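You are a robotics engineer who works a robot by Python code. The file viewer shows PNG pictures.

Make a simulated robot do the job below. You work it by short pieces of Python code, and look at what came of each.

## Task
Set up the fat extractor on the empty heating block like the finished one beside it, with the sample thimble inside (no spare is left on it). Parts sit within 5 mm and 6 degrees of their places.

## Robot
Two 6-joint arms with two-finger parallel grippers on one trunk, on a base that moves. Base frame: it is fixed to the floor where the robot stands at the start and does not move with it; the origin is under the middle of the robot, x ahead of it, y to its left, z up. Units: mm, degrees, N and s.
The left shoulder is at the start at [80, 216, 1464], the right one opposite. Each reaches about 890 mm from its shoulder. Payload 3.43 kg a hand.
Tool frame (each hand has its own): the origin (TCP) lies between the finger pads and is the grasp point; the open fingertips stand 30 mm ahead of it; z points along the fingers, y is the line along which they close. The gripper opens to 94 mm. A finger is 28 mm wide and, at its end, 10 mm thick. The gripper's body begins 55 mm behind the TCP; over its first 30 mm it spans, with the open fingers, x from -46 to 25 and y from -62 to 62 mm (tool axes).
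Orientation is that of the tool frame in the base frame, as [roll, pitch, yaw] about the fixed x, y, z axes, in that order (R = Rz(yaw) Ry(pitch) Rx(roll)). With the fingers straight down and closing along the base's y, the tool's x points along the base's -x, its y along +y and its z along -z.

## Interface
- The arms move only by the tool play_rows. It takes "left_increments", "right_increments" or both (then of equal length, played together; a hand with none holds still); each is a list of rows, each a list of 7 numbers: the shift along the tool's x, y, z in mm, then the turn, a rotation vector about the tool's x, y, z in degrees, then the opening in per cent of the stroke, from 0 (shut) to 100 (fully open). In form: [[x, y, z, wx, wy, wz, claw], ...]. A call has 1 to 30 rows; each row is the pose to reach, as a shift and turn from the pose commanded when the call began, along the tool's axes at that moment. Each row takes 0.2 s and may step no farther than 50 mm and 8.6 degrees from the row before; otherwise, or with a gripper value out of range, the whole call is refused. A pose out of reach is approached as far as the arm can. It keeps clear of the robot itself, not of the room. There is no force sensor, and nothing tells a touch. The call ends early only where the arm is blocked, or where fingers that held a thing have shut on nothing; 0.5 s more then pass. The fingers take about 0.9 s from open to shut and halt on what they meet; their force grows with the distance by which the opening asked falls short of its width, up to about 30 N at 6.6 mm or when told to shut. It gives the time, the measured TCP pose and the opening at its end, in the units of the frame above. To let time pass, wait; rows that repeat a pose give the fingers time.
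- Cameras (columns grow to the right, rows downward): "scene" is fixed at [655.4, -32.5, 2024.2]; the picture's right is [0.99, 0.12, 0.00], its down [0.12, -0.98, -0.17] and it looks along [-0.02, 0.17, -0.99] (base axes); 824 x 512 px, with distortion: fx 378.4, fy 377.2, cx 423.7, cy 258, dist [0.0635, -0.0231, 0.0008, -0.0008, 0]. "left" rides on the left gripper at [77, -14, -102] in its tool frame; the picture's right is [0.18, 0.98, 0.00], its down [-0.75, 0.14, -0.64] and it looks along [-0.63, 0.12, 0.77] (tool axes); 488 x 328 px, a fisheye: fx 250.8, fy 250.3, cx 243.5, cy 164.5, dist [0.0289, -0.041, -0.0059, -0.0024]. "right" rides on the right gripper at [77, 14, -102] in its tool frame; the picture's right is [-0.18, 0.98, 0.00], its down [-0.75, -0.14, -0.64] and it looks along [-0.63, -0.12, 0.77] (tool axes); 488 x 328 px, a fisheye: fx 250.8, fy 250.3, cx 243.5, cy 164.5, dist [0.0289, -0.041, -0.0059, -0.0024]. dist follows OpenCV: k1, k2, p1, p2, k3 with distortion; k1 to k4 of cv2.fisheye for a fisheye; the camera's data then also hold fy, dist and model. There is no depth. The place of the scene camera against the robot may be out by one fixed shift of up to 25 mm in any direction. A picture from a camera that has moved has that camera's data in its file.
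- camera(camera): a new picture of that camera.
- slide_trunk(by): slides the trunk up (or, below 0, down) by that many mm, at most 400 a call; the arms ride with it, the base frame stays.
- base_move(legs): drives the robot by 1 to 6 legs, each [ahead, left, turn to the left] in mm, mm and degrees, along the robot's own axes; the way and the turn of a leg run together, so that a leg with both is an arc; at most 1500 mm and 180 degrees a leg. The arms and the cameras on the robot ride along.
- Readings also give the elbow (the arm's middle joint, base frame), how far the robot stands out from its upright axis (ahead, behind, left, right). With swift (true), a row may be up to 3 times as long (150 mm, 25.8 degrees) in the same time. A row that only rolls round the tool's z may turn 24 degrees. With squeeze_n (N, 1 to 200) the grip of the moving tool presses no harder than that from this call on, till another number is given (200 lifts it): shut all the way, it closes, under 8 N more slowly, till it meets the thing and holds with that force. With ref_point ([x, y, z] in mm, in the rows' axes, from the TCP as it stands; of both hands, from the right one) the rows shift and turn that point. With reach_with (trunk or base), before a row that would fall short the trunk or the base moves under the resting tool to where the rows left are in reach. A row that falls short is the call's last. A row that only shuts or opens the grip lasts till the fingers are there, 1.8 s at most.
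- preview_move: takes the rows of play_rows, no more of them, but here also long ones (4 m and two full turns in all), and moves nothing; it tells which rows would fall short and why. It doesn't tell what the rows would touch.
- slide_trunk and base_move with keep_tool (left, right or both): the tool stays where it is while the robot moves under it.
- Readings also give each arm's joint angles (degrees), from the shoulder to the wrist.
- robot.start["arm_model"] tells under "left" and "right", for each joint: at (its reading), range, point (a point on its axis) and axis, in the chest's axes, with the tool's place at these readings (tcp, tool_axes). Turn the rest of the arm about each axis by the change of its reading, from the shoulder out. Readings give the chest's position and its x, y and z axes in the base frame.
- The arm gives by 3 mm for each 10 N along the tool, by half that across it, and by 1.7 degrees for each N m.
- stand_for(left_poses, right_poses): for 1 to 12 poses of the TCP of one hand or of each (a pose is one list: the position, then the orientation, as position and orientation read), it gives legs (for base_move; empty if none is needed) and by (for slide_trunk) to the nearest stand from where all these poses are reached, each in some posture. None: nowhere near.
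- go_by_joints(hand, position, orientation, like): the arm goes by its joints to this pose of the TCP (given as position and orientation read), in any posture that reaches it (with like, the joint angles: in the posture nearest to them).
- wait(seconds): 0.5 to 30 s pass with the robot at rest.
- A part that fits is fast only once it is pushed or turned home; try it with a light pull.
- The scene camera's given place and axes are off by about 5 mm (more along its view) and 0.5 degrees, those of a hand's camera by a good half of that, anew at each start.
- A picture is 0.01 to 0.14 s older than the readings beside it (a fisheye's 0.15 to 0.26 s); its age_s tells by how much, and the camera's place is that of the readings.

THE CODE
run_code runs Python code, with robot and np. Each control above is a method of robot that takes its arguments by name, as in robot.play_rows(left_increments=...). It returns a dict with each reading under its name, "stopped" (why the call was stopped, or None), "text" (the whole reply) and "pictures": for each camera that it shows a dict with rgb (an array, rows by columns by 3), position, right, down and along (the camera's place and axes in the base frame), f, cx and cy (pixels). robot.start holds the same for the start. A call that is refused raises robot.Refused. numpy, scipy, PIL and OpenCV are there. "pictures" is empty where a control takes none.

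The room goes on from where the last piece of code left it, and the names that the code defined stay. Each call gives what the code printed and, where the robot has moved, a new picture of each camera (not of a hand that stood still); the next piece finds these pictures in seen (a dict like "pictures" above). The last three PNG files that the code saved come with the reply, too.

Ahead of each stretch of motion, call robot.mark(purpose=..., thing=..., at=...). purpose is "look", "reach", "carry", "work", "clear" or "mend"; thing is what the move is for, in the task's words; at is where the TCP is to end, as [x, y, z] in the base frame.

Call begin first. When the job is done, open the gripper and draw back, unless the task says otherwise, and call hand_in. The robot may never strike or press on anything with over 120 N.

Request:
begin()

```text
The code runs in /workdir/runs/start0.
time: 0.0
left_position: [440.5, 136.3, 999.7]
left_orientation: [-180.0, 0.0, 180.0]
left_grip_width: 94.0
left_joint angles: [-12.4, 4.4, 0.0, 110.4, 0.0, -114.8, 12.4]
left_elbow: [145.9, 202.9, 1107.1]
right_position: [424.7, -178.3, 999.0]
right_orientation: [-180.0, 0.1, -179.9]
right_grip_width: 94.0
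right_joint angles: [-6.0, 0.9, 0.0, 114.4, 0.0, -115.2, 6.0]
right_elbow: [122.3, -211.6, 1102.1]
trunk travel left (down, up): [-795.0, 45.0]
robot x, y, heading: [3.7, 3.7, 0.1]
stands out: [487.0, 332.0, 304.0, 305.0]
chest position: [-0.1, -0.5, 1464.6]
chest axes: [[1.0, 0.0, -0.0002], [0.0, 1.0, 0.0], [0.0002, 0.0, 1.0]]
at 0 s; pictures: scene, right, left
```

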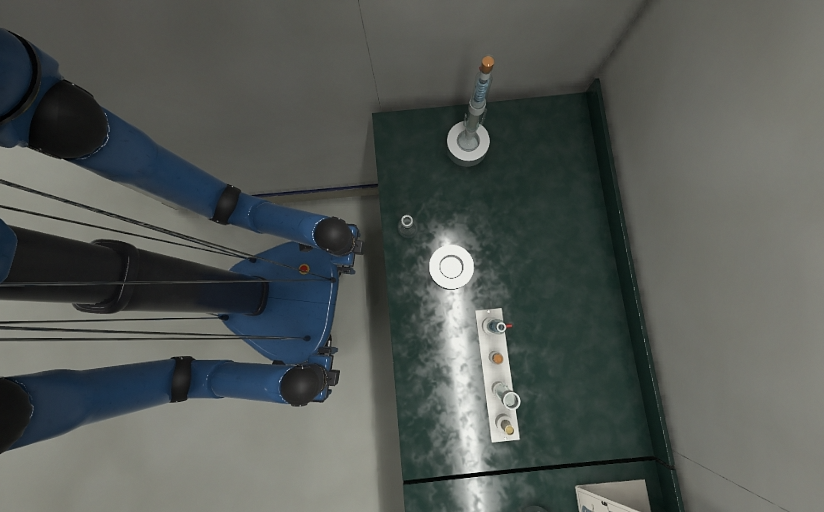

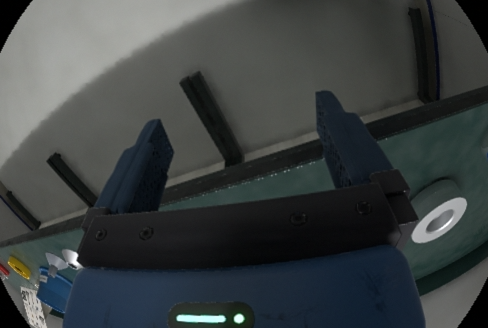

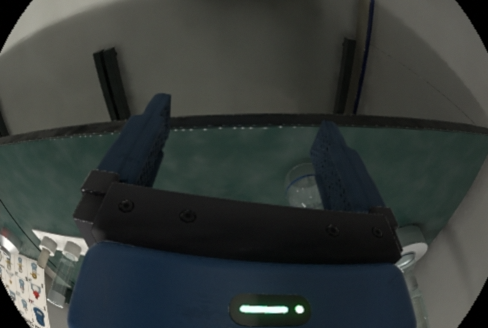

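```python
import cv2, json
from PIL import Image
print(robot.start.keys())
print(json.dumps(robot.start['arm_model']))
for k,v in robot.start['pictures'].items():
    print(k,{a:b for a,b in v.items() if a!='rgb'})
S=robot.start['pictures']['scene']
def crop(p,x0,y0,x1,y1,s,name,gamma=1.0):
    im=p['rgb'] if isinstance(p,dict) else p
    c=im[y0:y1,x0:x1]
    c=cv2.resize(c,None,fx=s,fy=s,interpolation=cv2.INTER_CUBIC)
    c=(255*(np.clip(c,0,255)/255.)**gamma).astype(np.uint8)
    Image.fromarray(c).save(name)
crop(S,430,45,520,175,8,'a.png')
crop(S,460,300,540,450,7,'b.png')
crop(S,385,200,485,300,9,'c.png')
```

```text
dict_keys(['stopped', 'text', 'time', 'left_position', 'left_orientation', 'left_grip_width', 'left_joint angles', 'left_elbow', 'right_position', 'right_orientation', 'right_grip_width', 'right_joint angles', 'right_elbow', 'trunk travel left (down, up)', 'robot x, y, heading', 'stands out', 'chest position', 'chest axes', 'pictures', 'arm_model'])
{"left": {"at": [-12.4, 4.41, 0.0, 110.35, 0.0, -114.77, 12.39], "range": [[-107.0, 107.0], [-66.0, 124.0], [0.0, 0.0], [2.0, 147.0], [-164.0, 164.0], [-115.0, 115.0], [-172.0, 172.0]], "point": [[79.7, 215.6, 102.1], [79.7, 215.6, 0.2], [87.9, 213.8, -108.2], [143.1, 201.7, -358.3], [248.3, 178.6, -349.3], [439.8, 136.5, -258.8], [439.8, 136.5, -328.8]], "axis": [[-0.0002, 0.0, 1.0], [-0.2147, -0.9767, 0.0], [0.0, 0.0, 0.0], [-0.2147, -0.9767, 0.0], [-0.8868, 0.1949, -0.419], [-0.2146, -0.9767, -0.0001], [-0.0002, 0.0, 1.0]], "slides": [false, false, false, false, false, false, false], "tcp": [439.9, 136.5, -463.8], "tool_axes": [[-1.0, 0.0, -0.0002], [0.0, 1.0, 0.0], [0.0002, 0.0, -1.0]]}, "right": {"at": [-6.0, 0.88, 0.0, 114.39, 0.0, -115.17, 6.0], "range": [[-107.0, 107.0], [-66.0, 124.0], [0.0, 0.0],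 [2.0, 147.0], [-164.0, 164.0], [-115.0, 115.0], [-172.0, 172.0]], "point": [[79.7, -215.6, 102.1], [79.7, -215.6, 0.2], [81.4, -215.4, -108.5], [122.2, -211.2, -361.6], [229.3, -199.9, -351.7], [423.5, -179.5, -259.4], [423.6, -179.5, -329.4]], "axis": [[0.0002, 0.0, -1.0], [0.1045, -0.9945, 0.0], [0.0, 0.0, 0.0], [0.1045, -0.9945, 0.0], [0.8993, 0.0945, 0.4271], [0.1045, -0.9945, 0.0001], [0.002, 0.0002, -1.0]], "slides": [false, false, false, false, false, false, false], "tcp": [423.9, -179.5, -464.4], "tool_axes": [[-1.0, 0.0, -0.002], [0.0, 1.0, 0.0002], [0.002, 0.0002, -1.0]]}}
scene {'position': array([ 655.4,  -32.5, 2024.2]), 'right': array([0.9925, 0.1219, 0.    ]), 'down': array([ 0.1202, -0.9787, -0.1665]), 'along': array([-0.0203,  0.1652, -0.986 ]), 'f': 378.4, 'cx': 423.7, 'cy': 258.0, 'fy': 377.2, 'dist': array([ 0.0635, -0.0231,  0.0008, -0.0008,  0.    ]), 'model': 'radial', 'age_s': 0.081}
right {'position': array([ 347.8, -165.6, 1101.4]), 'right': array([1.842e-01, 9.829e-01, 4.000e-04]), 'down': array([ 0.7522, -0.1412,  0.6436]), 'along': array([ 0.6326, -0.1183, -0.7654]), 'f': 250.8, 'cx': 243.5, 'cy': 164.5, 'fy': 250.3, 'dist': array([ 0.0289, -0.041 , -0.0059, -0.0024]), 'model': 'fisheye', 'age_s': 0.171}
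left {'position': array([ 362.9,  123.4, 1100.8]), 'right': array([-1.839e-01,  9.829e-01, -6.000e-04]), 'down': array([0.7534, 0.1413, 0.6422]), 'along': array([ 0.6314,  0.1176, -0.7665]), 'f': 250.8, 'cx': 243.5, 'cy': 164.5, 'fy': 250.3, 'dist': array([ 0.0289, -0.041 , -0.0059, -0.0024]), 'model': 'fisheye', 'age_s': 0.258}
at 0 s; pictures: a.png, b.png, c.png
```

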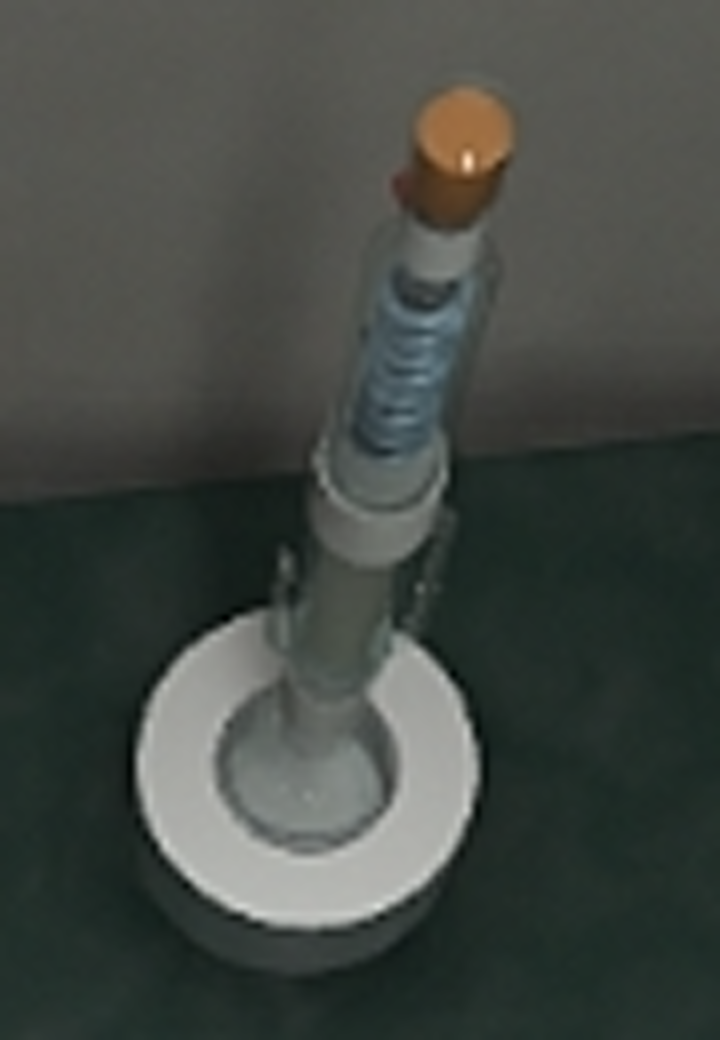

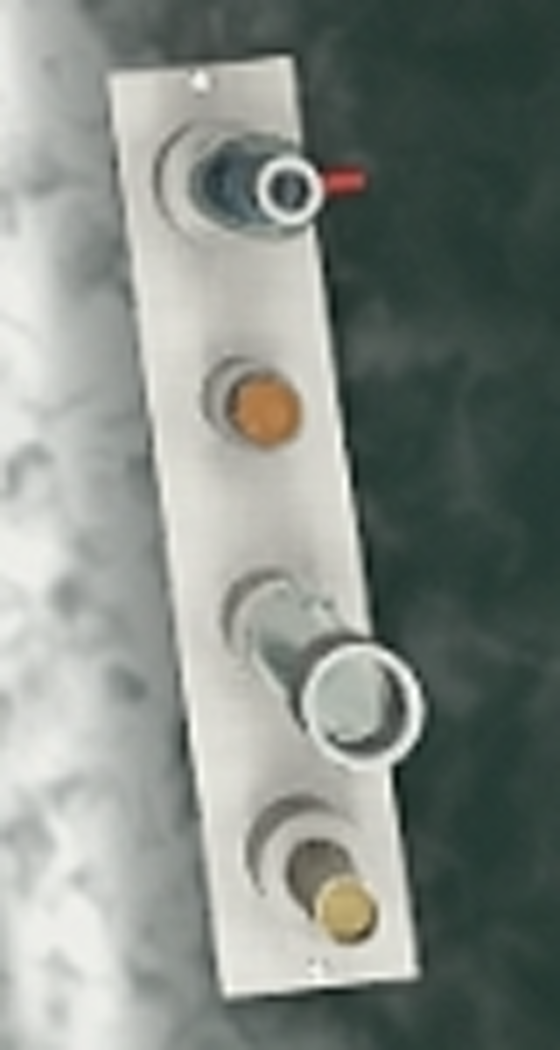

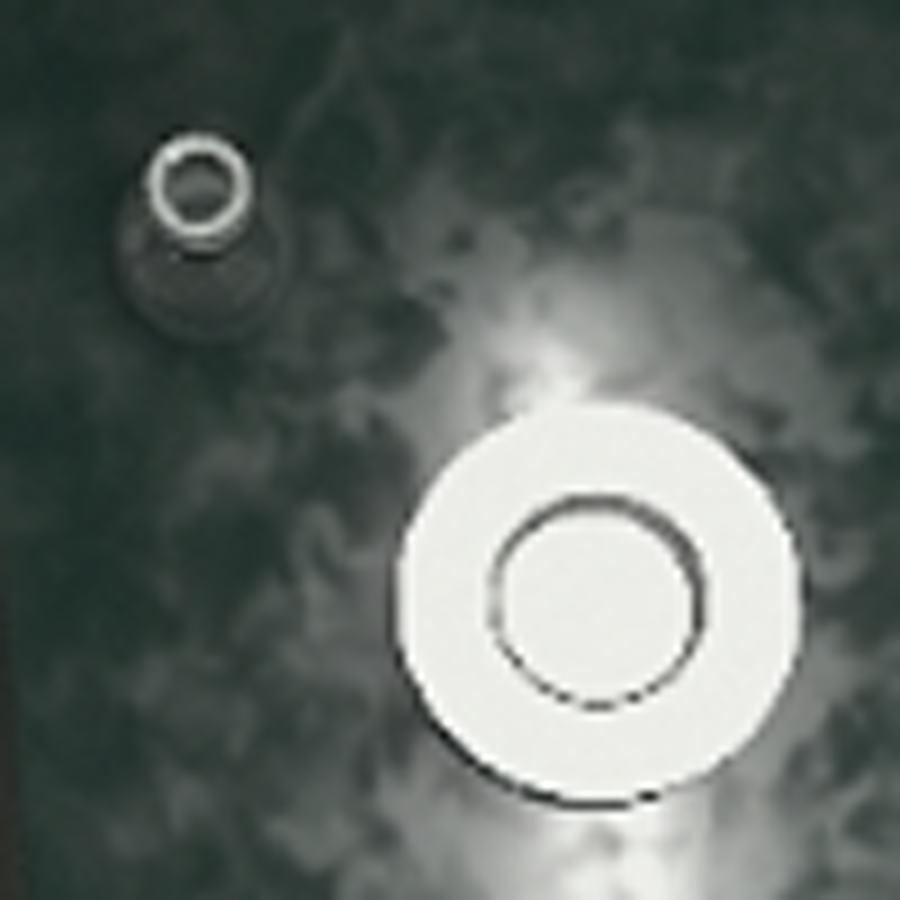

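```python
from scipy.spatial.transform import Rotation as Rot, Slerp
from scipy.optimize import least_squares
np.set_printoptions(precision=2,suppress=True,linewidth=160)
def KD(p):
    return np.array([[p['f'],0,p['cx']],[0,p['fy'],p['cy']],[0,0,1.]]),np.array(p['dist'],float)
def RC(p):
    M=np.array([p['right'],p['down'],p['along']],float).T
    u,s,vt=np.linalg.svd(M); return u@vt
def ray(p,u,v):
    K,D=KD(p); pt=np.array([[[u,v]]],float)
    q=cv2.fisheye.undistortPoints(pt,K,D) if p['model']=='fisheye' else cv2.undistortPoints(pt,K,D)
    d=RC(p)@np.array([q[0,0,0],q[0,0,1],1.]); return np.array(p['position'],float),d/np.linalg.norm(d)
def proj(p,X):
    X=np.atleast_2d(np.array(X,float)); K,D=KD(p)
    c=(X-p['position'])@RC(p)
    if p['model']=='fisheye':
        r=np.hypot(c[:,0],c[:,1]); th=np.arctan2(r,c[:,2])
        td=th*(1+D[0]*th**2+D[1]*th**4+D[2]*th**6+D[3]*th**8)
        s=td/np.maximum(r,1e-9)
        return np.c_[K[0,0]*c[:,0]*s+K[0,2],K[1,1]*c[:,1]*s+K[1,2]]
    return cv2.projectPoints(c,np.zeros(3),np.zeros(3),K,D)[0].reshape(-1,2)
def atz(p,u,v,z):
    o,d=ray(p,u,v); return o+d*(z-o[2])/d[2]
def tri(obs):
    A=np.zeros((3,3));b=np.zeros(3);rs=[ray(*o) for o in obs]
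    for o,d in rs:
        M=np.eye(3)-np.outer(d,d);A+=M;b+=M@o
    X=np.linalg.solve(A,b)
    return X,[round(float(np.linalg.norm(np.cross(X-o,d))),1) for o,d in rs]
def shot(cam,n=6):
    ps=[robot.camera(camera=cam)['pictures'][cam] for i in range(n)]
    p=dict(ps[-1]); p['rgb']=np.mean([q['rgb'].astype(np.float32) for q in ps],0); return p
S0=shot('scene');L0=shot('left');R0=shot('right')
print(np.abs(S0['rgb']-S['rgb']).mean())
crop(L0,0,0,488,328,3,'a.png',0.7);crop(R0,0,0,488,328,3,'b.png',0.7);crop(S0,280,0,700,512,3,'c.png',0.8)
```

```text
0.6571899
at 0 s; pictures: a.png, b.png, c.png
```

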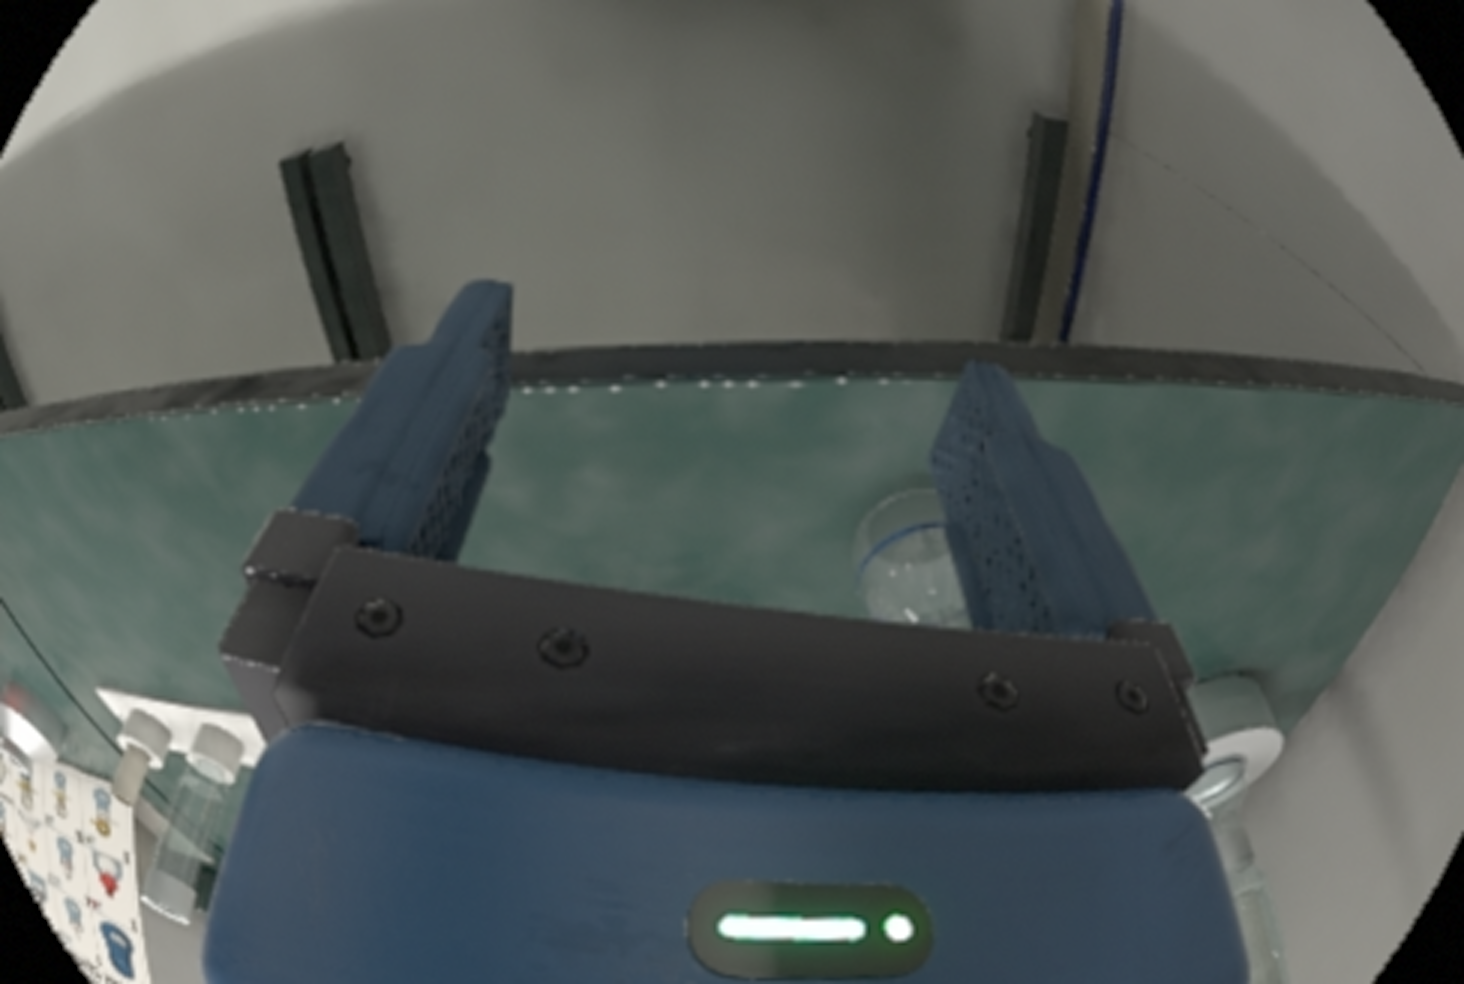

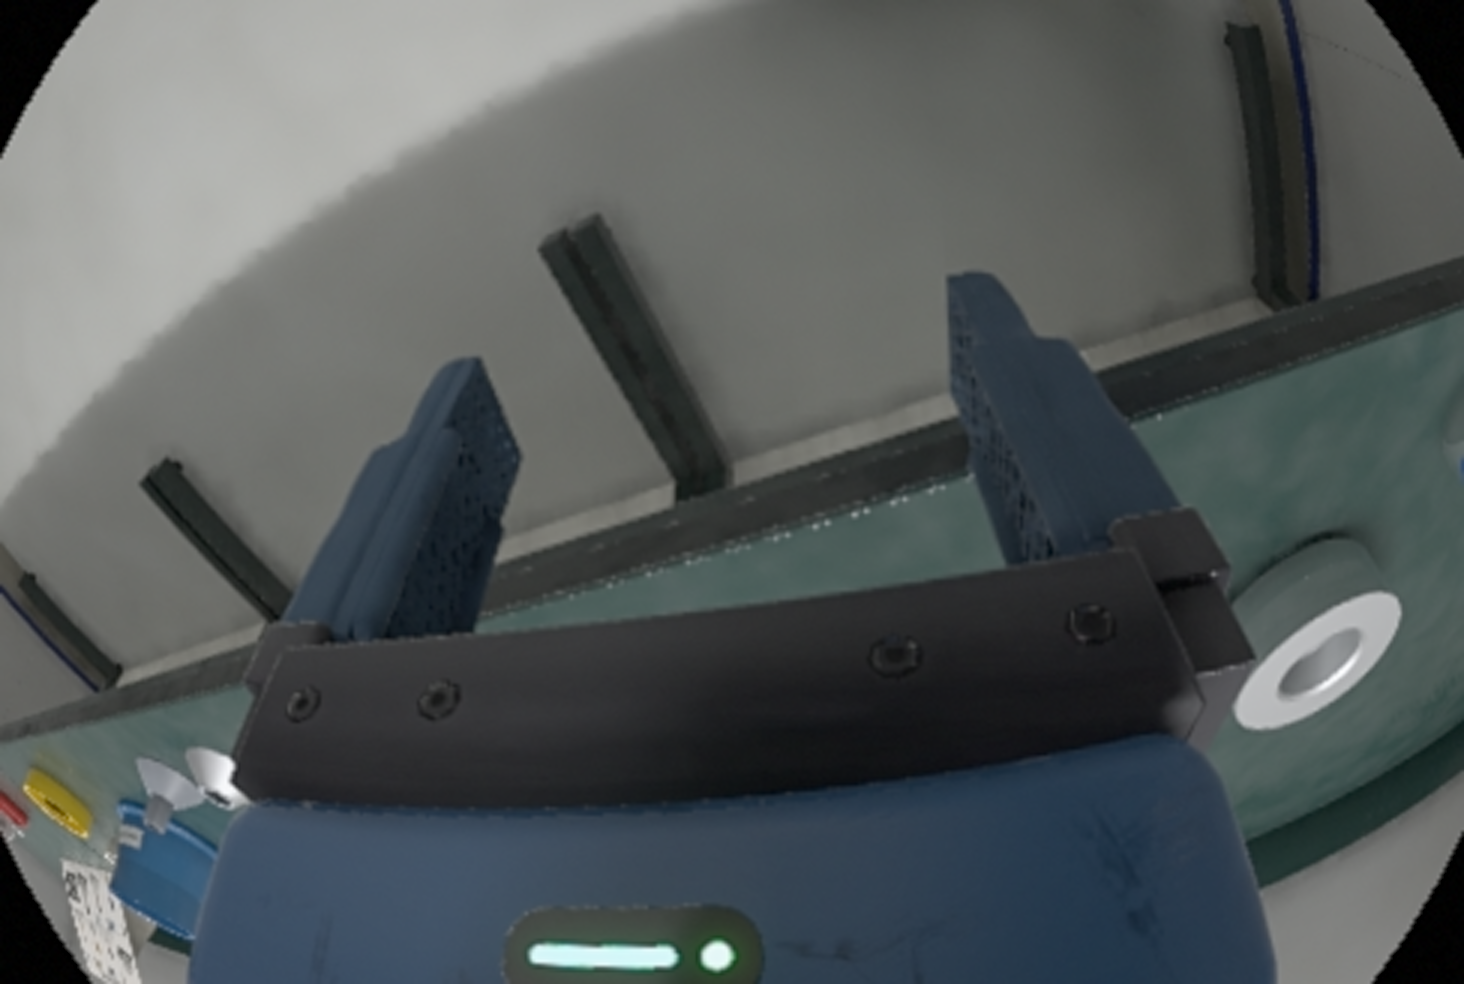

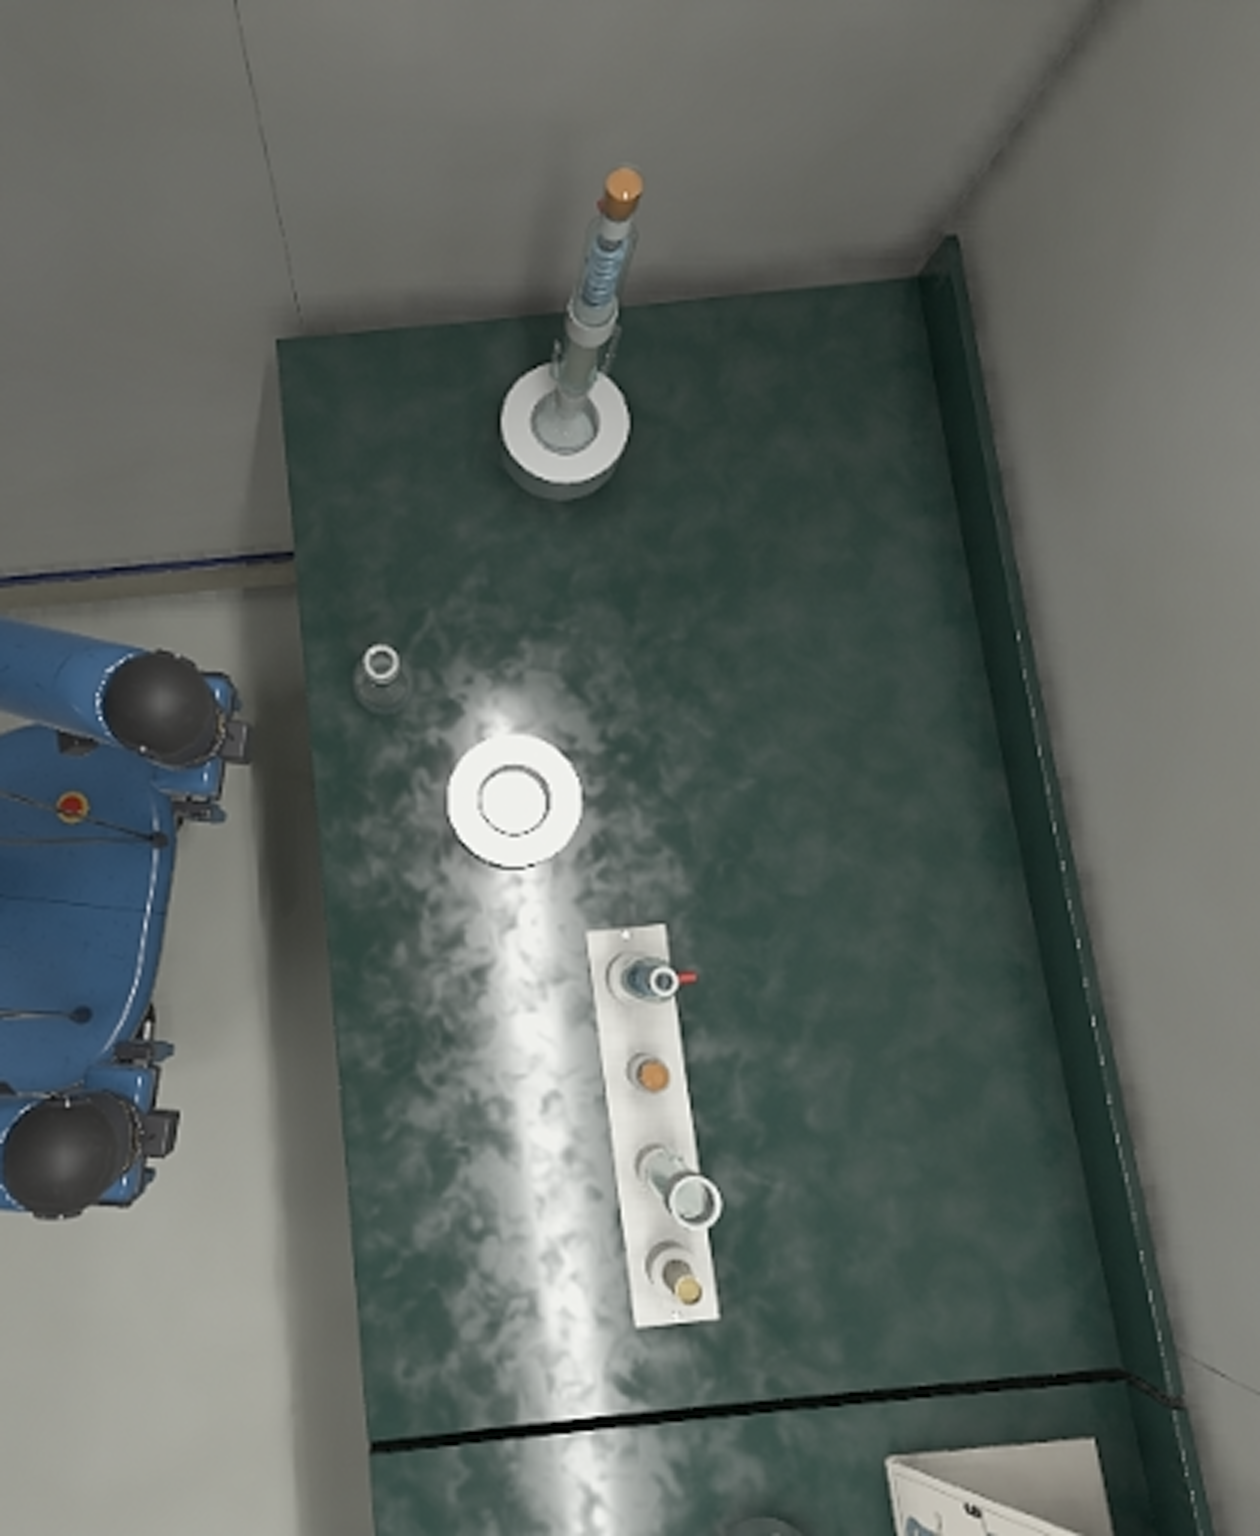

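```python
print('block top',tri([(S0,451.2,266.4),(R0,439.3,220)]))
print('rack corner',tri([(S0,491.7,442),(L0,32,229.5)]))
print('extr top',tri([(S0,511.3,400.3),(L0,55,303)]))
print('thimble top',tri([(S0,509,429.5),(L0,41,265)]))
for n,(u,v) in dict(flask=(406.6,220.2),cond=(501,326.6),cap=(497.5,358.2),ext=(511.3,400.3),th=(509,429.5),blk=(451.2,266.4),blk2=(468,140.2),top2=(487.7,61),tabcorner=(372.5,113),tabfront=(403.5,482)).items():
    print(n,[atz(S0,u,v,z)[:2] for z in (850,900,950,1000,1050,1250,1300)])
crop(L0,10,210,110,328,9,'a.png',0.8);crop(R0,390,160,488,260,9,'b.png',0.8);crop(L0,380,210,470,328,9,'c.png',0.8)
```

```text
block top (array([719.49, 139.11, 892.88]), [3.1, 3.1])
rack corner (array([ 891.27, -343.63,  848.98]), [1.2, 1.2])
extr top (array([ 899.33, -196.66, 1012.68]), [1.8, 1.8])
thimble top (array([ 919.32, -285.78,  926.67]), [1.5, 1.5])
flask [array([561.95, 279.71]), array([565.93, 266.42]), array([569.91, 253.12]), array([573.89, 239.83]), array([577.86, 226.53]), array([593.78, 173.35]), array([597.76, 160.06])]
cond [array([890.38, -17.59]), array([880.37, -18.23]), array([870.37, -18.86]), array([860.36, -19.5 ]), array([850.35, -20.13]), array([810.33, -22.67]), array([800.33, -23.31])]
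cap [array([ 887.73, -111.53]), array([ 877.84, -108.16]), array([ 867.95, -104.8 ]), array([ 858.05, -101.43]), array([848.16, -98.07]), array([808.59, -84.61]), array([798.69, -81.24])]
ext [array([ 937.51, -224.86]), array([ 925.5 , -216.67]), array([ 913.48, -208.48]), array([ 901.47, -200.29]), array([ 889.46, -192.1 ]), array([ 841.41, -159.33]), array([ 829.39, -151.14])]
th [array([ 936.84, -304.81]), array([ 924.85, -293.21]), array([ 912.87, -281.62]), array([ 900.88, -270.02]), array([ 888.9 , -258.43]), array([ 840.96, -212.04]), array([ 828.98, -200.45])]
blk [array([720.05, 148.19]), array([717.3 , 140.49]), array([714.54, 132.8 ]), array([711.79, 125.11]), array([709.04, 117.41]), array([698.03,  86.64]), array([695.27,  78.94])]
blk2 [array([728.25, 574.9 ]), array([725.14, 549.04]), array([722.04, 523.17]), array([718.94, 497.31]), array([715.84, 471.44]), array([703.43, 367.99]), array([700.33, 342.12])]
top2 [array([764.15, 866.18]), array([759.52, 827.92]), array([754.89, 789.65]), array([750.26, 751.38]), array([745.63, 713.11]), array([727.1 , 560.04]), array([722.47, 521.77])]
tabcorner [array([402.11, 631.54]), array([412.9 , 603.27]), array([423.68, 574.99]), array([434.47, 546.72]), array([445.25, 518.44]), array([488.4 , 405.33]), array([499.18, 377.06])]
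tabfront [array([ 653.2 , -477.77]), array([ 653.29, -458.81]), array([ 653.39, -439.85]), array([ 653.48, -420.88]), array([ 653.57, -401.92]), array([ 653.95, -326.08]), array([ 654.04, -307.12])]
at 0 s; pictures: a.png, b.png, c.png
```

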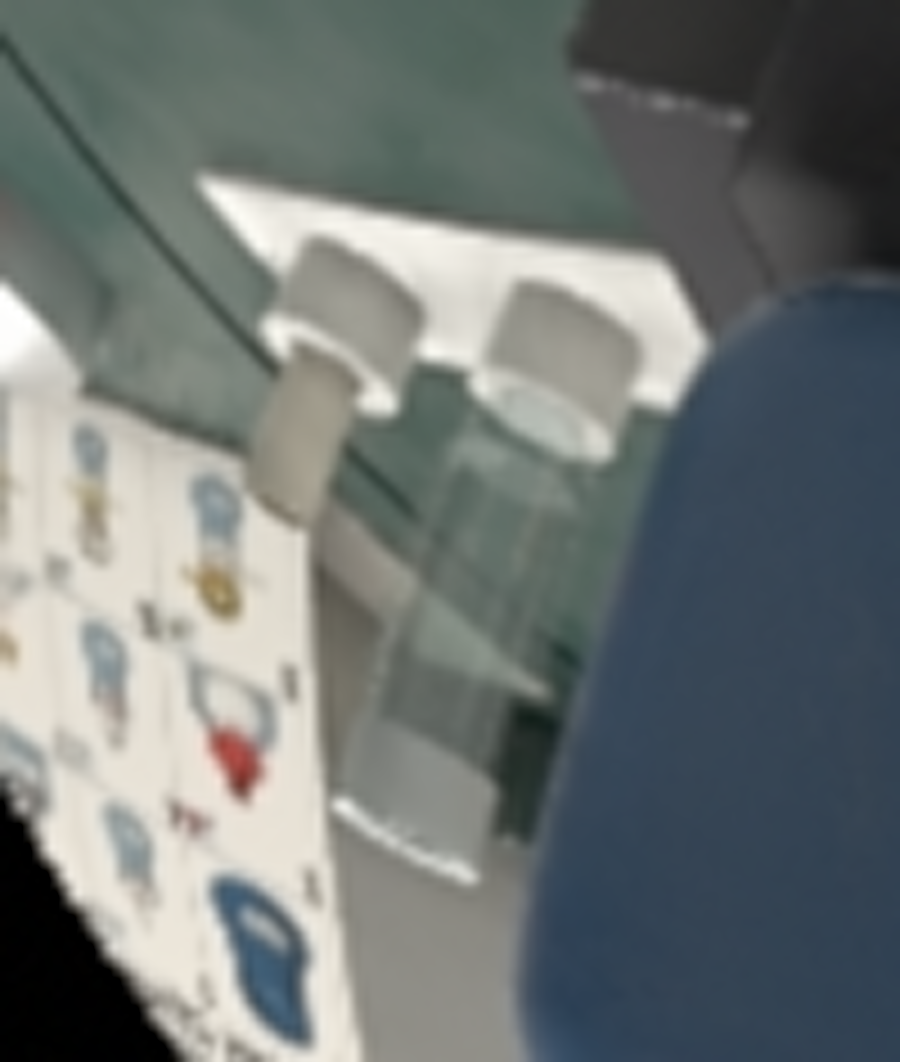

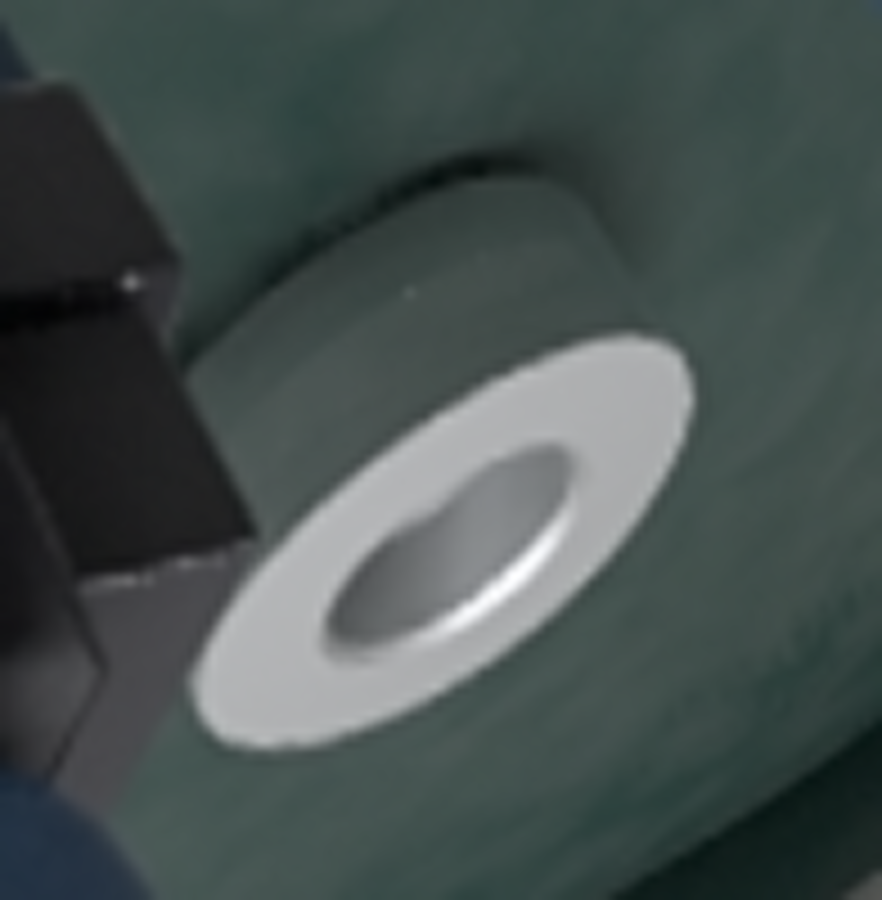

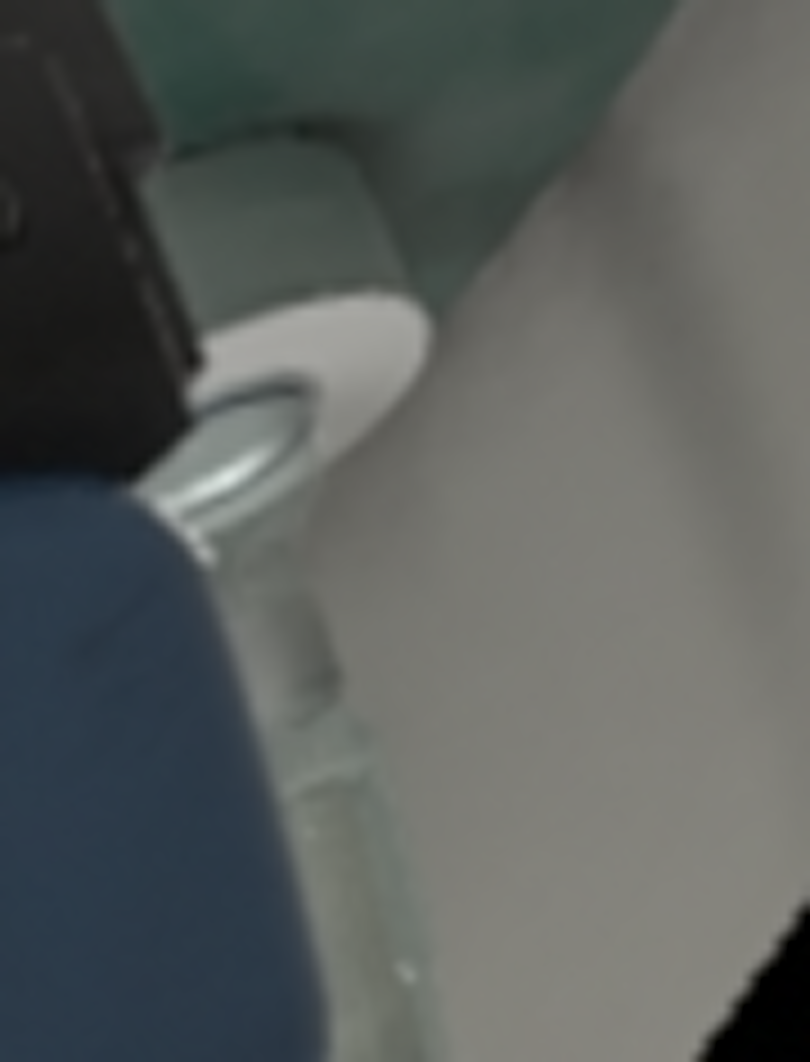

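```python
def cropn(p,x0,y0,x1,y1,s,name=None,lo=1,hi=99.5,gamma=1.0,over=None,grid=0):
    im=p['rgb'] if isinstance(p,dict) else p
    c=im[y0:y1,x0:x1].astype(np.float32)
    a,b=np.percentile(c,lo),np.percentile(c,hi)
    c=cv2.resize(c,None,fx=s,fy=s,interpolation=cv2.INTER_LANCZOS4)
    c=np.ascontiguousarray((255*np.clip((c-a)/(b-a),0,1)**gamma).astype(np.uint8))
    if over:
        for pts,col in over:
            for u,v in np.atleast_2d(pts):
                if abs(u)<5000 and abs(v)<5000: cv2.circle(c,(int(round((u-x0+.5)*s-.5)),int(round((v-y0+.5)*s-.5))),1,col,-1)
    if grid:
        for u in range((x0//grid+1)*grid,x1,grid):
            X=int((u-x0+.5)*s); cv2.line(c,(X,0),(X,8),(255,255,0),1); cv2.putText(c,str(u),(X-12,22),0,0.4,(255,255,0),1)
        for v in range((y0//grid+1)*grid,y1,grid):
            Y=int((v-y0+.5)*s); cv2.line(c,(0,Y),(8,Y),(255,255,0),1); cv2.putText(c,str(v),(10,Y+4),0,0.4,(255,255,0),1)
    if name: Image.fromarray(c).save(name)
    return c
S0=shot('scene',16)
cropn(S0,450,50,505,150,12,'a.png',grid=10);cropn(S0,480,375,530,445,14,'b.png',grid=10);cropn(S0,475,310,520,370,14,'c.png',grid=10)
AM=robot.start['arm_model']
def fk(h,q,allp=False):
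    m=AM[h];R=np.eye(3);t=np.zeros(3);pts=[]
    for i in range(7):
        a=np.array(m['axis'][i]);p=np.array(m['point'][i]);pts.append(R@p+t)
        if i==2: continue
        Ri=Rot.from_rotvec(a/np.linalg.norm(a)*np.radians(q[i]-m['at'][i])).as_matrix()
        t=R@(p-Ri@p)+t;R=R@Ri
    P=R@np.array(m['tcp'])+t;T=R@np.array(m['tool_axes']).T
    return (P,T,pts) if allp else (P,T)
def TR(yaw,pitch,roll=0):
    # fingers point along yaw, pitched down; camera (tool x) on top
    y,p=np.radians([yaw,pitch]);z=np.array([np.cos(y)*np.cos(p),np.sin(y)*np.cos(p),-np.sin(p)])
    x=np.array([np.cos(y)*np.sin(p),np.sin(y)*np.sin(p),np.cos(p)])
    return np.c_[x,np.cross(z,x),z]@Rot.from_euler('z',roll,degrees=True).as_matrix()
def ik(h,P,T,q0,stand=(0,0,0,1464.6)):
    Rb=Rot.from_euler('z',stand[2],degrees=True).as_matrix()
    Pc=Rb.T@(np.array(P,float)-[stand[0],stand[1],stand[3]]);Tc=Rb.T@T
    idx=[0,1,3,4,5,6];rg=np.array(AM[h]['range'])[idx]
    def f(x):
        q=np.zeros(7);q[idx]=x;p,t=fk(h,q)
        return np.r_[p-Pc,Rot.from_matrix(t.T@Tc).as_rotvec()*200]
    r=least_squares(f,np.clip(np.array(q0,float)[idx],rg[:,0]+.01,rg[:,1]-.01),bounds=(rg[:,0],rg[:,1]),max_nfev=60)
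    q=np.zeros(7);q[idx]=r.x;return q,float(np.linalg.norm(r.fun))
print(TR(0,90)); print(Rot.from_euler('xyz',robot.start['left_orientation'],degrees=True).as_matrix())
```

```text
[[ 1.  0.  0.]
 [ 0. -1.  0.]
 [ 0.  0. -1.]]
[[-1.  0. -0.]
 [ 0.  1. -0.]
 [ 0. -0. -1.]]
at 0 s; pictures: a.png, b.png, c.png
```

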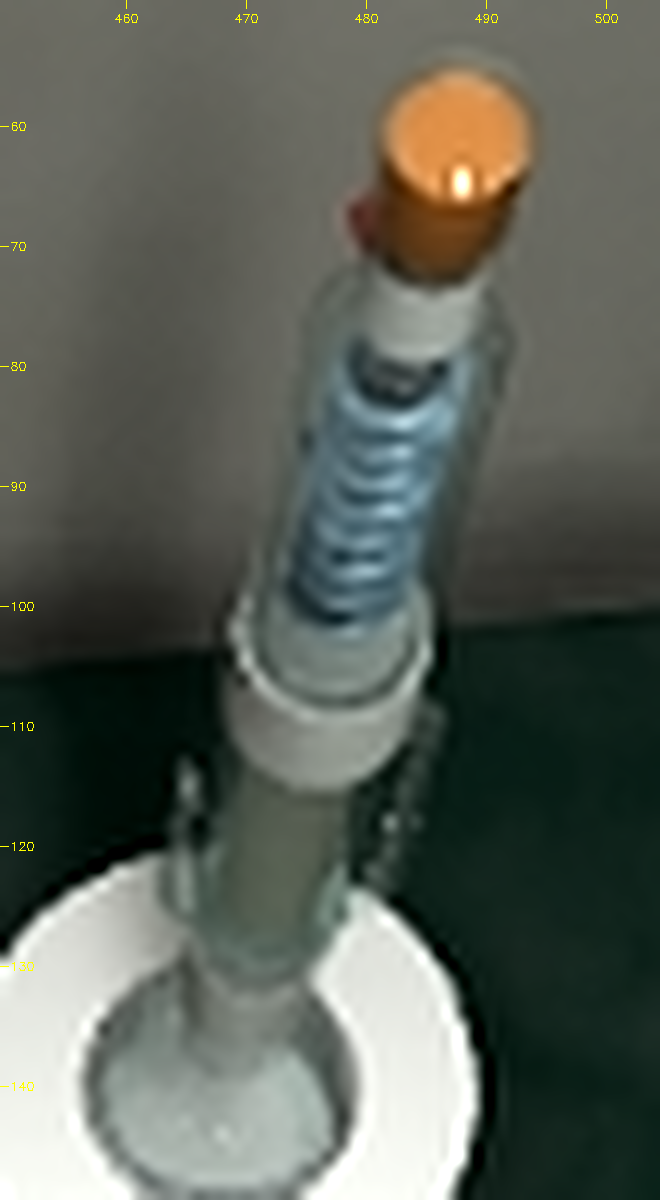

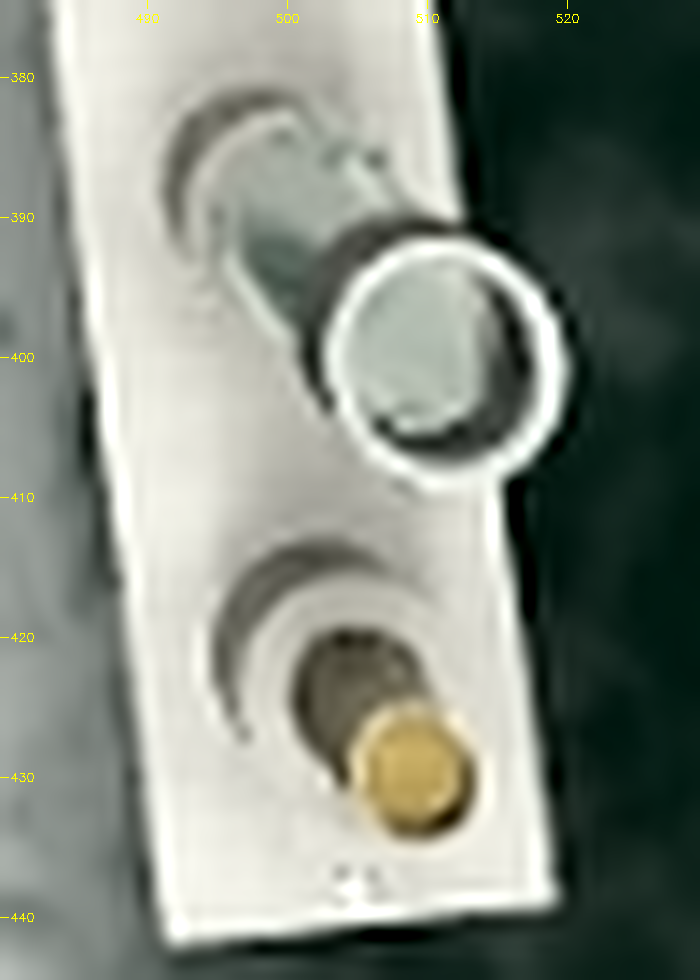

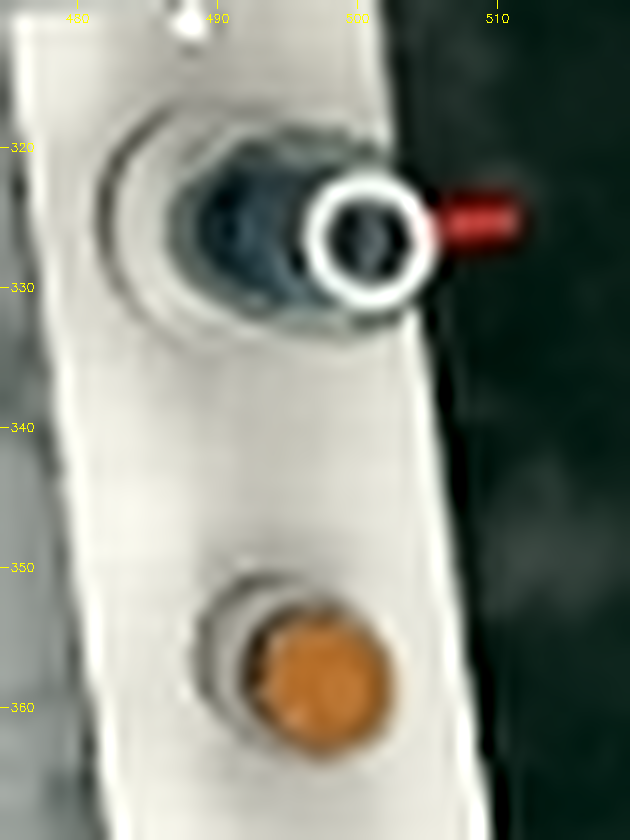

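```python
# yaw of model nipple
for zt in (1260,1270,1280):
    ax=atz(S0,487.5,60.8,zt); tip=atz(S0,480,66.6,zt-65); d=tip-ax
    v=atz(S0,485.4,109,1085)-ax; s=atz(S0,465,113.5,1050)-ax
    print(ax,d,np.degrees(np.arctan2(d[1],d[0])),np.hypot(*d[:2]),v,s)
ax=atz(S0,501,326.6,1025);d=atz(S0,511.3,325.2,990)-ax;print(ax,d,np.degrees(np.arctan2(d[1],d[0])))
def TU(yaw,pitch): return TR(yaw,pitch,180)   # camera below / behind
print(TU(0,90))
RP=[((899,-197,1005),-10,55),((718,140,1110),80,55),((718,140,1160),80,55),((919,-286,920),0,45),((718,140,1210),60,45),((853,-20,1015),-8,45),((718,140,1230),82,45),((718,140,1280),82,45),((877,-108,895),5,45),((718,140,1300),60,45)]
LP=[((570,253,945),0,60),((718,140,960),-15,60),((718,140,1030),-15,60),((520,250,1020),0,60),((570,210,1130),0,28)]
for st in [(120,0,0,1364),(150,0,0,1364),(150,0,0,1314),(180,0,0,1364),(180,0,0,1414),(200,0,0,1464),(150,20,12,1364),(150,20,12,1414),(170,20,12,1464)]:
    print(st)
    for h,PP in (('right',RP),('left',LP)):
        for P,y,p in PP:
            q,e=ik(h,P,TU(y,p),[0,30,0,60,0,-60,0],st);print('  ',h,P,y,p,q.round(0),round(e,1))
```

```text
5 [ -4.  39.   0.  79.  -8. -84.  12.] 0.0
   right (718, 140, 1110) 80 55 [ -27.   44.    0.   92.   29. -110.  -36.] 0.0
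   right (718, 140, 1160) 80 55 [ -27.   49.    0.   92.   30. -115.  -33.] 0.0
   right (919, -286, 920) 0 45 [  7.  33.   0.  69.   6. -58.  -8.] 0.0
   right (718, 140, 1210) 60 45 [ -29.   47.    0.  104.   23. -109.  -15.] 0.0
   right (853, -20, 1015) -8 45 [-24.  34.   0.  86. -22. -80.  28.] 0.0
   right (718, 140, 1230) 82 45 [ -24.   53.    0.   94.   41. -113.  -30.] 0.0
   right (718, 140, 1280) 82 45 [ -24.   59.    0.   92.   42. -115.  -27.] 5.1
   right (877, -108, 895) 5 45 [-11.  26.   0.  76.  -5. -58.   7.] 0.0
   right (718, 140, 1300) 60 45 [ -29.   58.    0.  101.   25. -115.  -12.] 6.6
   left (570, 253, 945) 0 60 [  9. -10.   0. 139.   5. -99.  -7.] 0.0
   left (718, 140, 960) -15 60 [ -7.  13.   0. 115.   4. -98.  -6.] 0.0
   left (718, 140, 1030) -15 60 [  -7.   20.    0.  120.    4. -110.   -5.] 0.0
   left (520, 250, 1020) 0 60 [  12.   -5.    0.  147.    8. -115.   -7.] 40.2
   left (570, 210, 1130) 0 28 [-10.  -6.   0. 147. -15. -77.   7.] 85.0
(180, 0, 0, 1364)
   right (899, -197, 1005) -10 55 [ -4.  31.   0.  83.  -8. -81.  13.] 0.0
   right (718, 140, 1110) 80 55 [ -29.   35.    0.   97.   28. -107.  -37.] 0.0
   right (718, 140, 1160) 80 55 [ -29.   40.    0.   99.   29. -113.  -34.] 0.0
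   right (919, -286, 920) 0 45 [  8.  27.   0.  70.   7. -53. -10.] 0.0
   right (718, 140, 1210) 60 45 [ -31.   38.    0.  111.   21. -107.  -15.] 0.0
   right (853, -20, 1015) -8 45 [-26.  27.   0.  89. -24. -77.  31.] 0.0
   right (718, 140, 1230) 82 45 [ -26.   44.    0.  102.   39. -112.  -30.] 0.0
   right (718, 140, 1280) 82 45 [ -26.   50.    0.  101.   41. -115.  -26.] 3.0
   right (877, -108, 895) 5 45 [-11.  21.   0.  76.  -6. -52.   8.] 0.0
   right (718, 140, 1300) 60 45 [ -31.   50.    0.  109.   23. -115.  -11.] 4.3
   left (570, 253, 945) 0 60 [ 10. -20.   0. 137.   5. -88.  -9.] 0.0
   left (718, 140, 960) -15 60 [ -8.   5.   0. 115.   4. -91.  -6.] 0.0
   left (718, 140, 1030) -15 60 [  -8.   11.    0.  122.    4. -104.   -5.] 0.0
   left (520, 250, 1020) 0 60 [  14.  -18.    0.  147.    8. -103.  -11.] 33.7
   left (570, 210, 1130) 0 28 [ -5. -31.   0. 147.  -8. -43.   7.] 70.4
(180, 0, 0, 1414)
   right (899, -197, 1005) -10 55 [ -4.  29.   0.  77.  -9. -73.  14.] 0.0
   right (718, 140, 1110) 80 55 [ -29.   31.    0.   94.   27. -101.  -40.] 0.0
   right (718, 140, 1160) 80 55 [ -29.   35.    0.   97.   28. -107.  -37.] 0.0
   right (919, -286, 920) 0 45 [  8.  28.   0.  60.   8. -44. -11.] 0.0
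   right (718, 140, 1210) 60 45 [ -31.   32.    0.  110.   21. -100.  -18.] 0.0
   right (853, -20, 1015) -8 45 [-26.  25.   0.  83. -25. -70.  34.] 0.0
   right (718, 140, 1230) 82 45 [ -26.   39.    0.  102.   38. -107.  -34.] 0.0
   right (718, 140, 1280) 82 45 [ -26.   44.    0.  102.   39. -112.  -30.] 0.0
   right (877, -108, 895) 5 45 [-11.  21.   0.  66.  -7. -43.   9.] 0.0
   right (718, 140, 1300) 60 45 [ -31.   43.    0.  110.   22. -111.  -13.] 0.0
   left (570, 253, 945) 0 60 [ 10. -22.   0. 129.   5. -77. -10.] 0.0
   left (718, 140, 960) -15 60 [ -8.   3.   0. 109.   4. -82.  -7.] 0.0
   left (718, 140, 1030) -15 60 [ -8.   7.   0. 118.   4. -95.  -6.] 0.0
   left (520, 250, 1020) 0 60 [ 12. -27.   0. 147.   6. -90. -11.] 0.0
   left (570, 210, 1130) 0 28 [ -3. -34.   0. 147.  -4. -46.   4.] 34.6
(200, 0, 0, 1464)
   right (899, -197, 1005) -10 55 [ -4.  25.   0.  76.  -9. -67.  15.] 0.0
   right (718, 140, 1110) 80 55 [-30.  25.   0.  95.  26. -95. -42.] 0.0
   right (718, 140, 1160) 80 55 [ -30.   29.    0.   99.   27. -102.  -39.] 0.0
   right (919, -286, 920) 0 45 [  8.  26.   0.  54.  10. -36. -14.] 0.0
   right (718, 140, 1210) 60 45 [-32.  25.   0. 111.  19. -95. -19.] 0.0
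   right (853, -20, 1015) -8 45 [-27.  21.   0.  80. -27. -64.  39.] 0.0
   right (718, 140, 1230) 82 45 [ -27.   31.    0.  104.   37. -103.  -36.] 0.0
   right (718, 140, 1280) 82 45 [ -27.   37.    0.  106.   38. -108.  -32.] 0.0
   right (877, -108, 895) 5 45 [-12.  20.   0.  59.  -9. -35.  12.] 0.0
   right (718, 140, 1300) 60 45 [ -32.   35.    0.  114.   20. -107.  -14.] 0.0
   left (570, 253, 945) 0 60 [ 11. -26.   0. 123.   6. -67. -12.] 0.0
   left (718, 140, 960) -15 60 [ -8.  -2.   0. 105.   4. -73.  -7.] 0.0
   left (718, 140, 1030) -15 60 [ -8.   1.   0. 115.   3. -86.  -6.] 0.0
   left (520, 250, 1020) 0 60 [ 14. -34.   0. 141.   7. -77. -14.] 0.0
   left (570, 210, 1130) 0 28 [ -3. -40.   0. 147.  -4. -44.   4.] 4.7
(150, 20, 12, 1364)
   right (899, -197, 1005) -10 55 [ 12.  29.   0.  87.  -6. -82.   9.] 0.0
   right (718, 140, 1110) 80 55 [ -13.   32.    0.  104.   30. -111.  -38.] 0.0
   right (718, 140, 1160) 80 55 [ -13.   36.    0.  106.   32. -115.  -34.] 6.8
   right (919, -286, 920) 0 45 [ 25.  26.   0.  72.  11. -54. -15.] 0.0
   right (718, 140, 1210) 60 45 [ -15.   35.    0.  117.   24. -111.  -16.] 0.0
   right (853, -20, 1015) -8 45 [-10.  22.   0.  96. -21. -78.  27.] 0.0
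   right (718, 140, 1230) 82 45 [ -10.   41.    0.  109.   43. -115.  -29.] 3.4
   right (718, 140, 1280) 82 45 [  -9.   46.    0.  109.   46. -115.  -25.] 17.3
   right (877, -108, 895) 5 45 [  5.  17.   0.  81.  -1. -54.   2.] 0.0
   right (718, 140, 1300) 60 45 [ -14.   45.    0.  117.   28. -115.  -11.] 19.0
   left (570, 253, 945) 0 60 [-11.  -8.   0. 127.   1. -89.  -1.] 0.0
   left (718, 140, 960) -15 60 [-23.  17.   0.  99.   2. -87.  -4.] 0.0
   left (718, 140, 1030) -15 60 [-23.  22.   0. 106.   2. -98.  -4.] 0.0
   left (520, 250, 1020) 0 60 [ -11.   -9.    0.  143.    0. -105.   -0.] 0.0
   left (570, 210, 1130) 0 28 [-23.  -8.   0. 147. -11. -77.   8.] 16.6
(150, 20, 12, 1414)
   right (899, -197, 1005) -10 55 [ 12.  27.   0.  81.  -6. -74.  10.] 0.0
   right (718, 140, 1110) 80 55 [ -13.   27.    0.  102.   29. -105.  -41.] 0.0
   right (718, 140, 1160) 80 55 [ -13.   32.    0.  104.   30. -111.  -38.] 0.0
   right (919, -286, 920) 0 45 [ 25.  27.   0.  62.  12. -45. -18.] 0.0
   right (718, 140, 1210) 60 45 [ -15.   29.    0.  117.   23. -104.  -19.] 0.0
   right (853, -20, 1015) -8 45 [-10.  20.   0.  90. -22. -70.  30.] 0.0
   right (718, 140, 1230) 82 45 [ -10.   35.    0.  108.   41. -111.  -33.] 0.0
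   right (718, 140, 1280) 82 45 [ -10.   41.    0.  109.   43. -115.  -29.] 3.4
   right (877, -108, 895) 5 45 [  5.  18.   0.  72.  -2. -44.   2.] 0.0
   right (718, 140, 1300) 60 45 [ -15.   40.    0.  117.   26. -115.  -13.] 2.4
   left (570, 253, 945) 0 60 [-11. -10.   0. 120.   1. -80.  -1.] 0.0
   left (718, 140, 960) -15 60 [-23.  15.   0.  93.   2. -78.  -4.] 0.0
   left (718, 140, 1030) -15 60 [-23.  18.   0. 101.   2. -90.  -4.] 0.0
   left (520, 250, 1020) 0 60 [-11. -14.   0. 137.   0. -93.  -1.] 0.0
   left (570, 210, 1130) 0 28 [-22. -15.   0. 144. -10. -68.   9.] 0.0
(170, 20, 12, 1464)
   right (899, -197, 1005) -10 55 [ 12.  22.   0.  80.  -6. -68.  10.] 0.0
   right (718, 140, 1110) 80 55 [-14.  21.   0. 102.  28. -99. -44.] 0.0
   right (718, 140, 1160) 80 55 [ -14.   25.    0.  106.   29. -106.  -40.] 0.0
   right (919, -286, 920) 0 45 [ 25.  25.   0.  56.  15. -38. -21.] 0.0
   right (718, 140, 1210) 60 45 [-16.  21.   0. 118.  22. -98. -20.] 0.0
   right (853, -20, 1015) -8 45 [-11.  16.   0.  87. -24. -64.  34.] 0.0
   right (718, 140, 1230) 82 45 [ -11.   28.    0.  111.   39. -107.  -36.] 0.0
   right (718, 140, 1280) 82 45 [ -11.   34.    0.  112.   41. -113.  -31.] 0.0
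   right (877, -108, 895) 5 45 [  5.  16.   0.  65.  -2. -36.   3.] 0.0
   right (718, 140, 1300) 60 45 [ -16.   32.    0.  121.   24. -111.  -15.] 0.0
   left (570, 253, 945) 0 60 [-11. -14.   0. 114.   1. -70.  -1.] 0.0
   left (718, 140, 960) -15 60 [-23.  11.   0.  90.   2. -71.  -4.] 0.0
   left (718, 140, 1030) -15 60 [-23.  13.   0. 100.   2. -83.  -4.] 0.0
   left (520, 250, 1020) 0 60 [-11. -21.   0. 133.   0. -82.  -1.] 0.0
   left (570, 210, 1130) 0 28 [-23. -24.   0. 140. -12. -56.  12.] 0.0
at 0 s; pictures: none, as the robot has not moved
```

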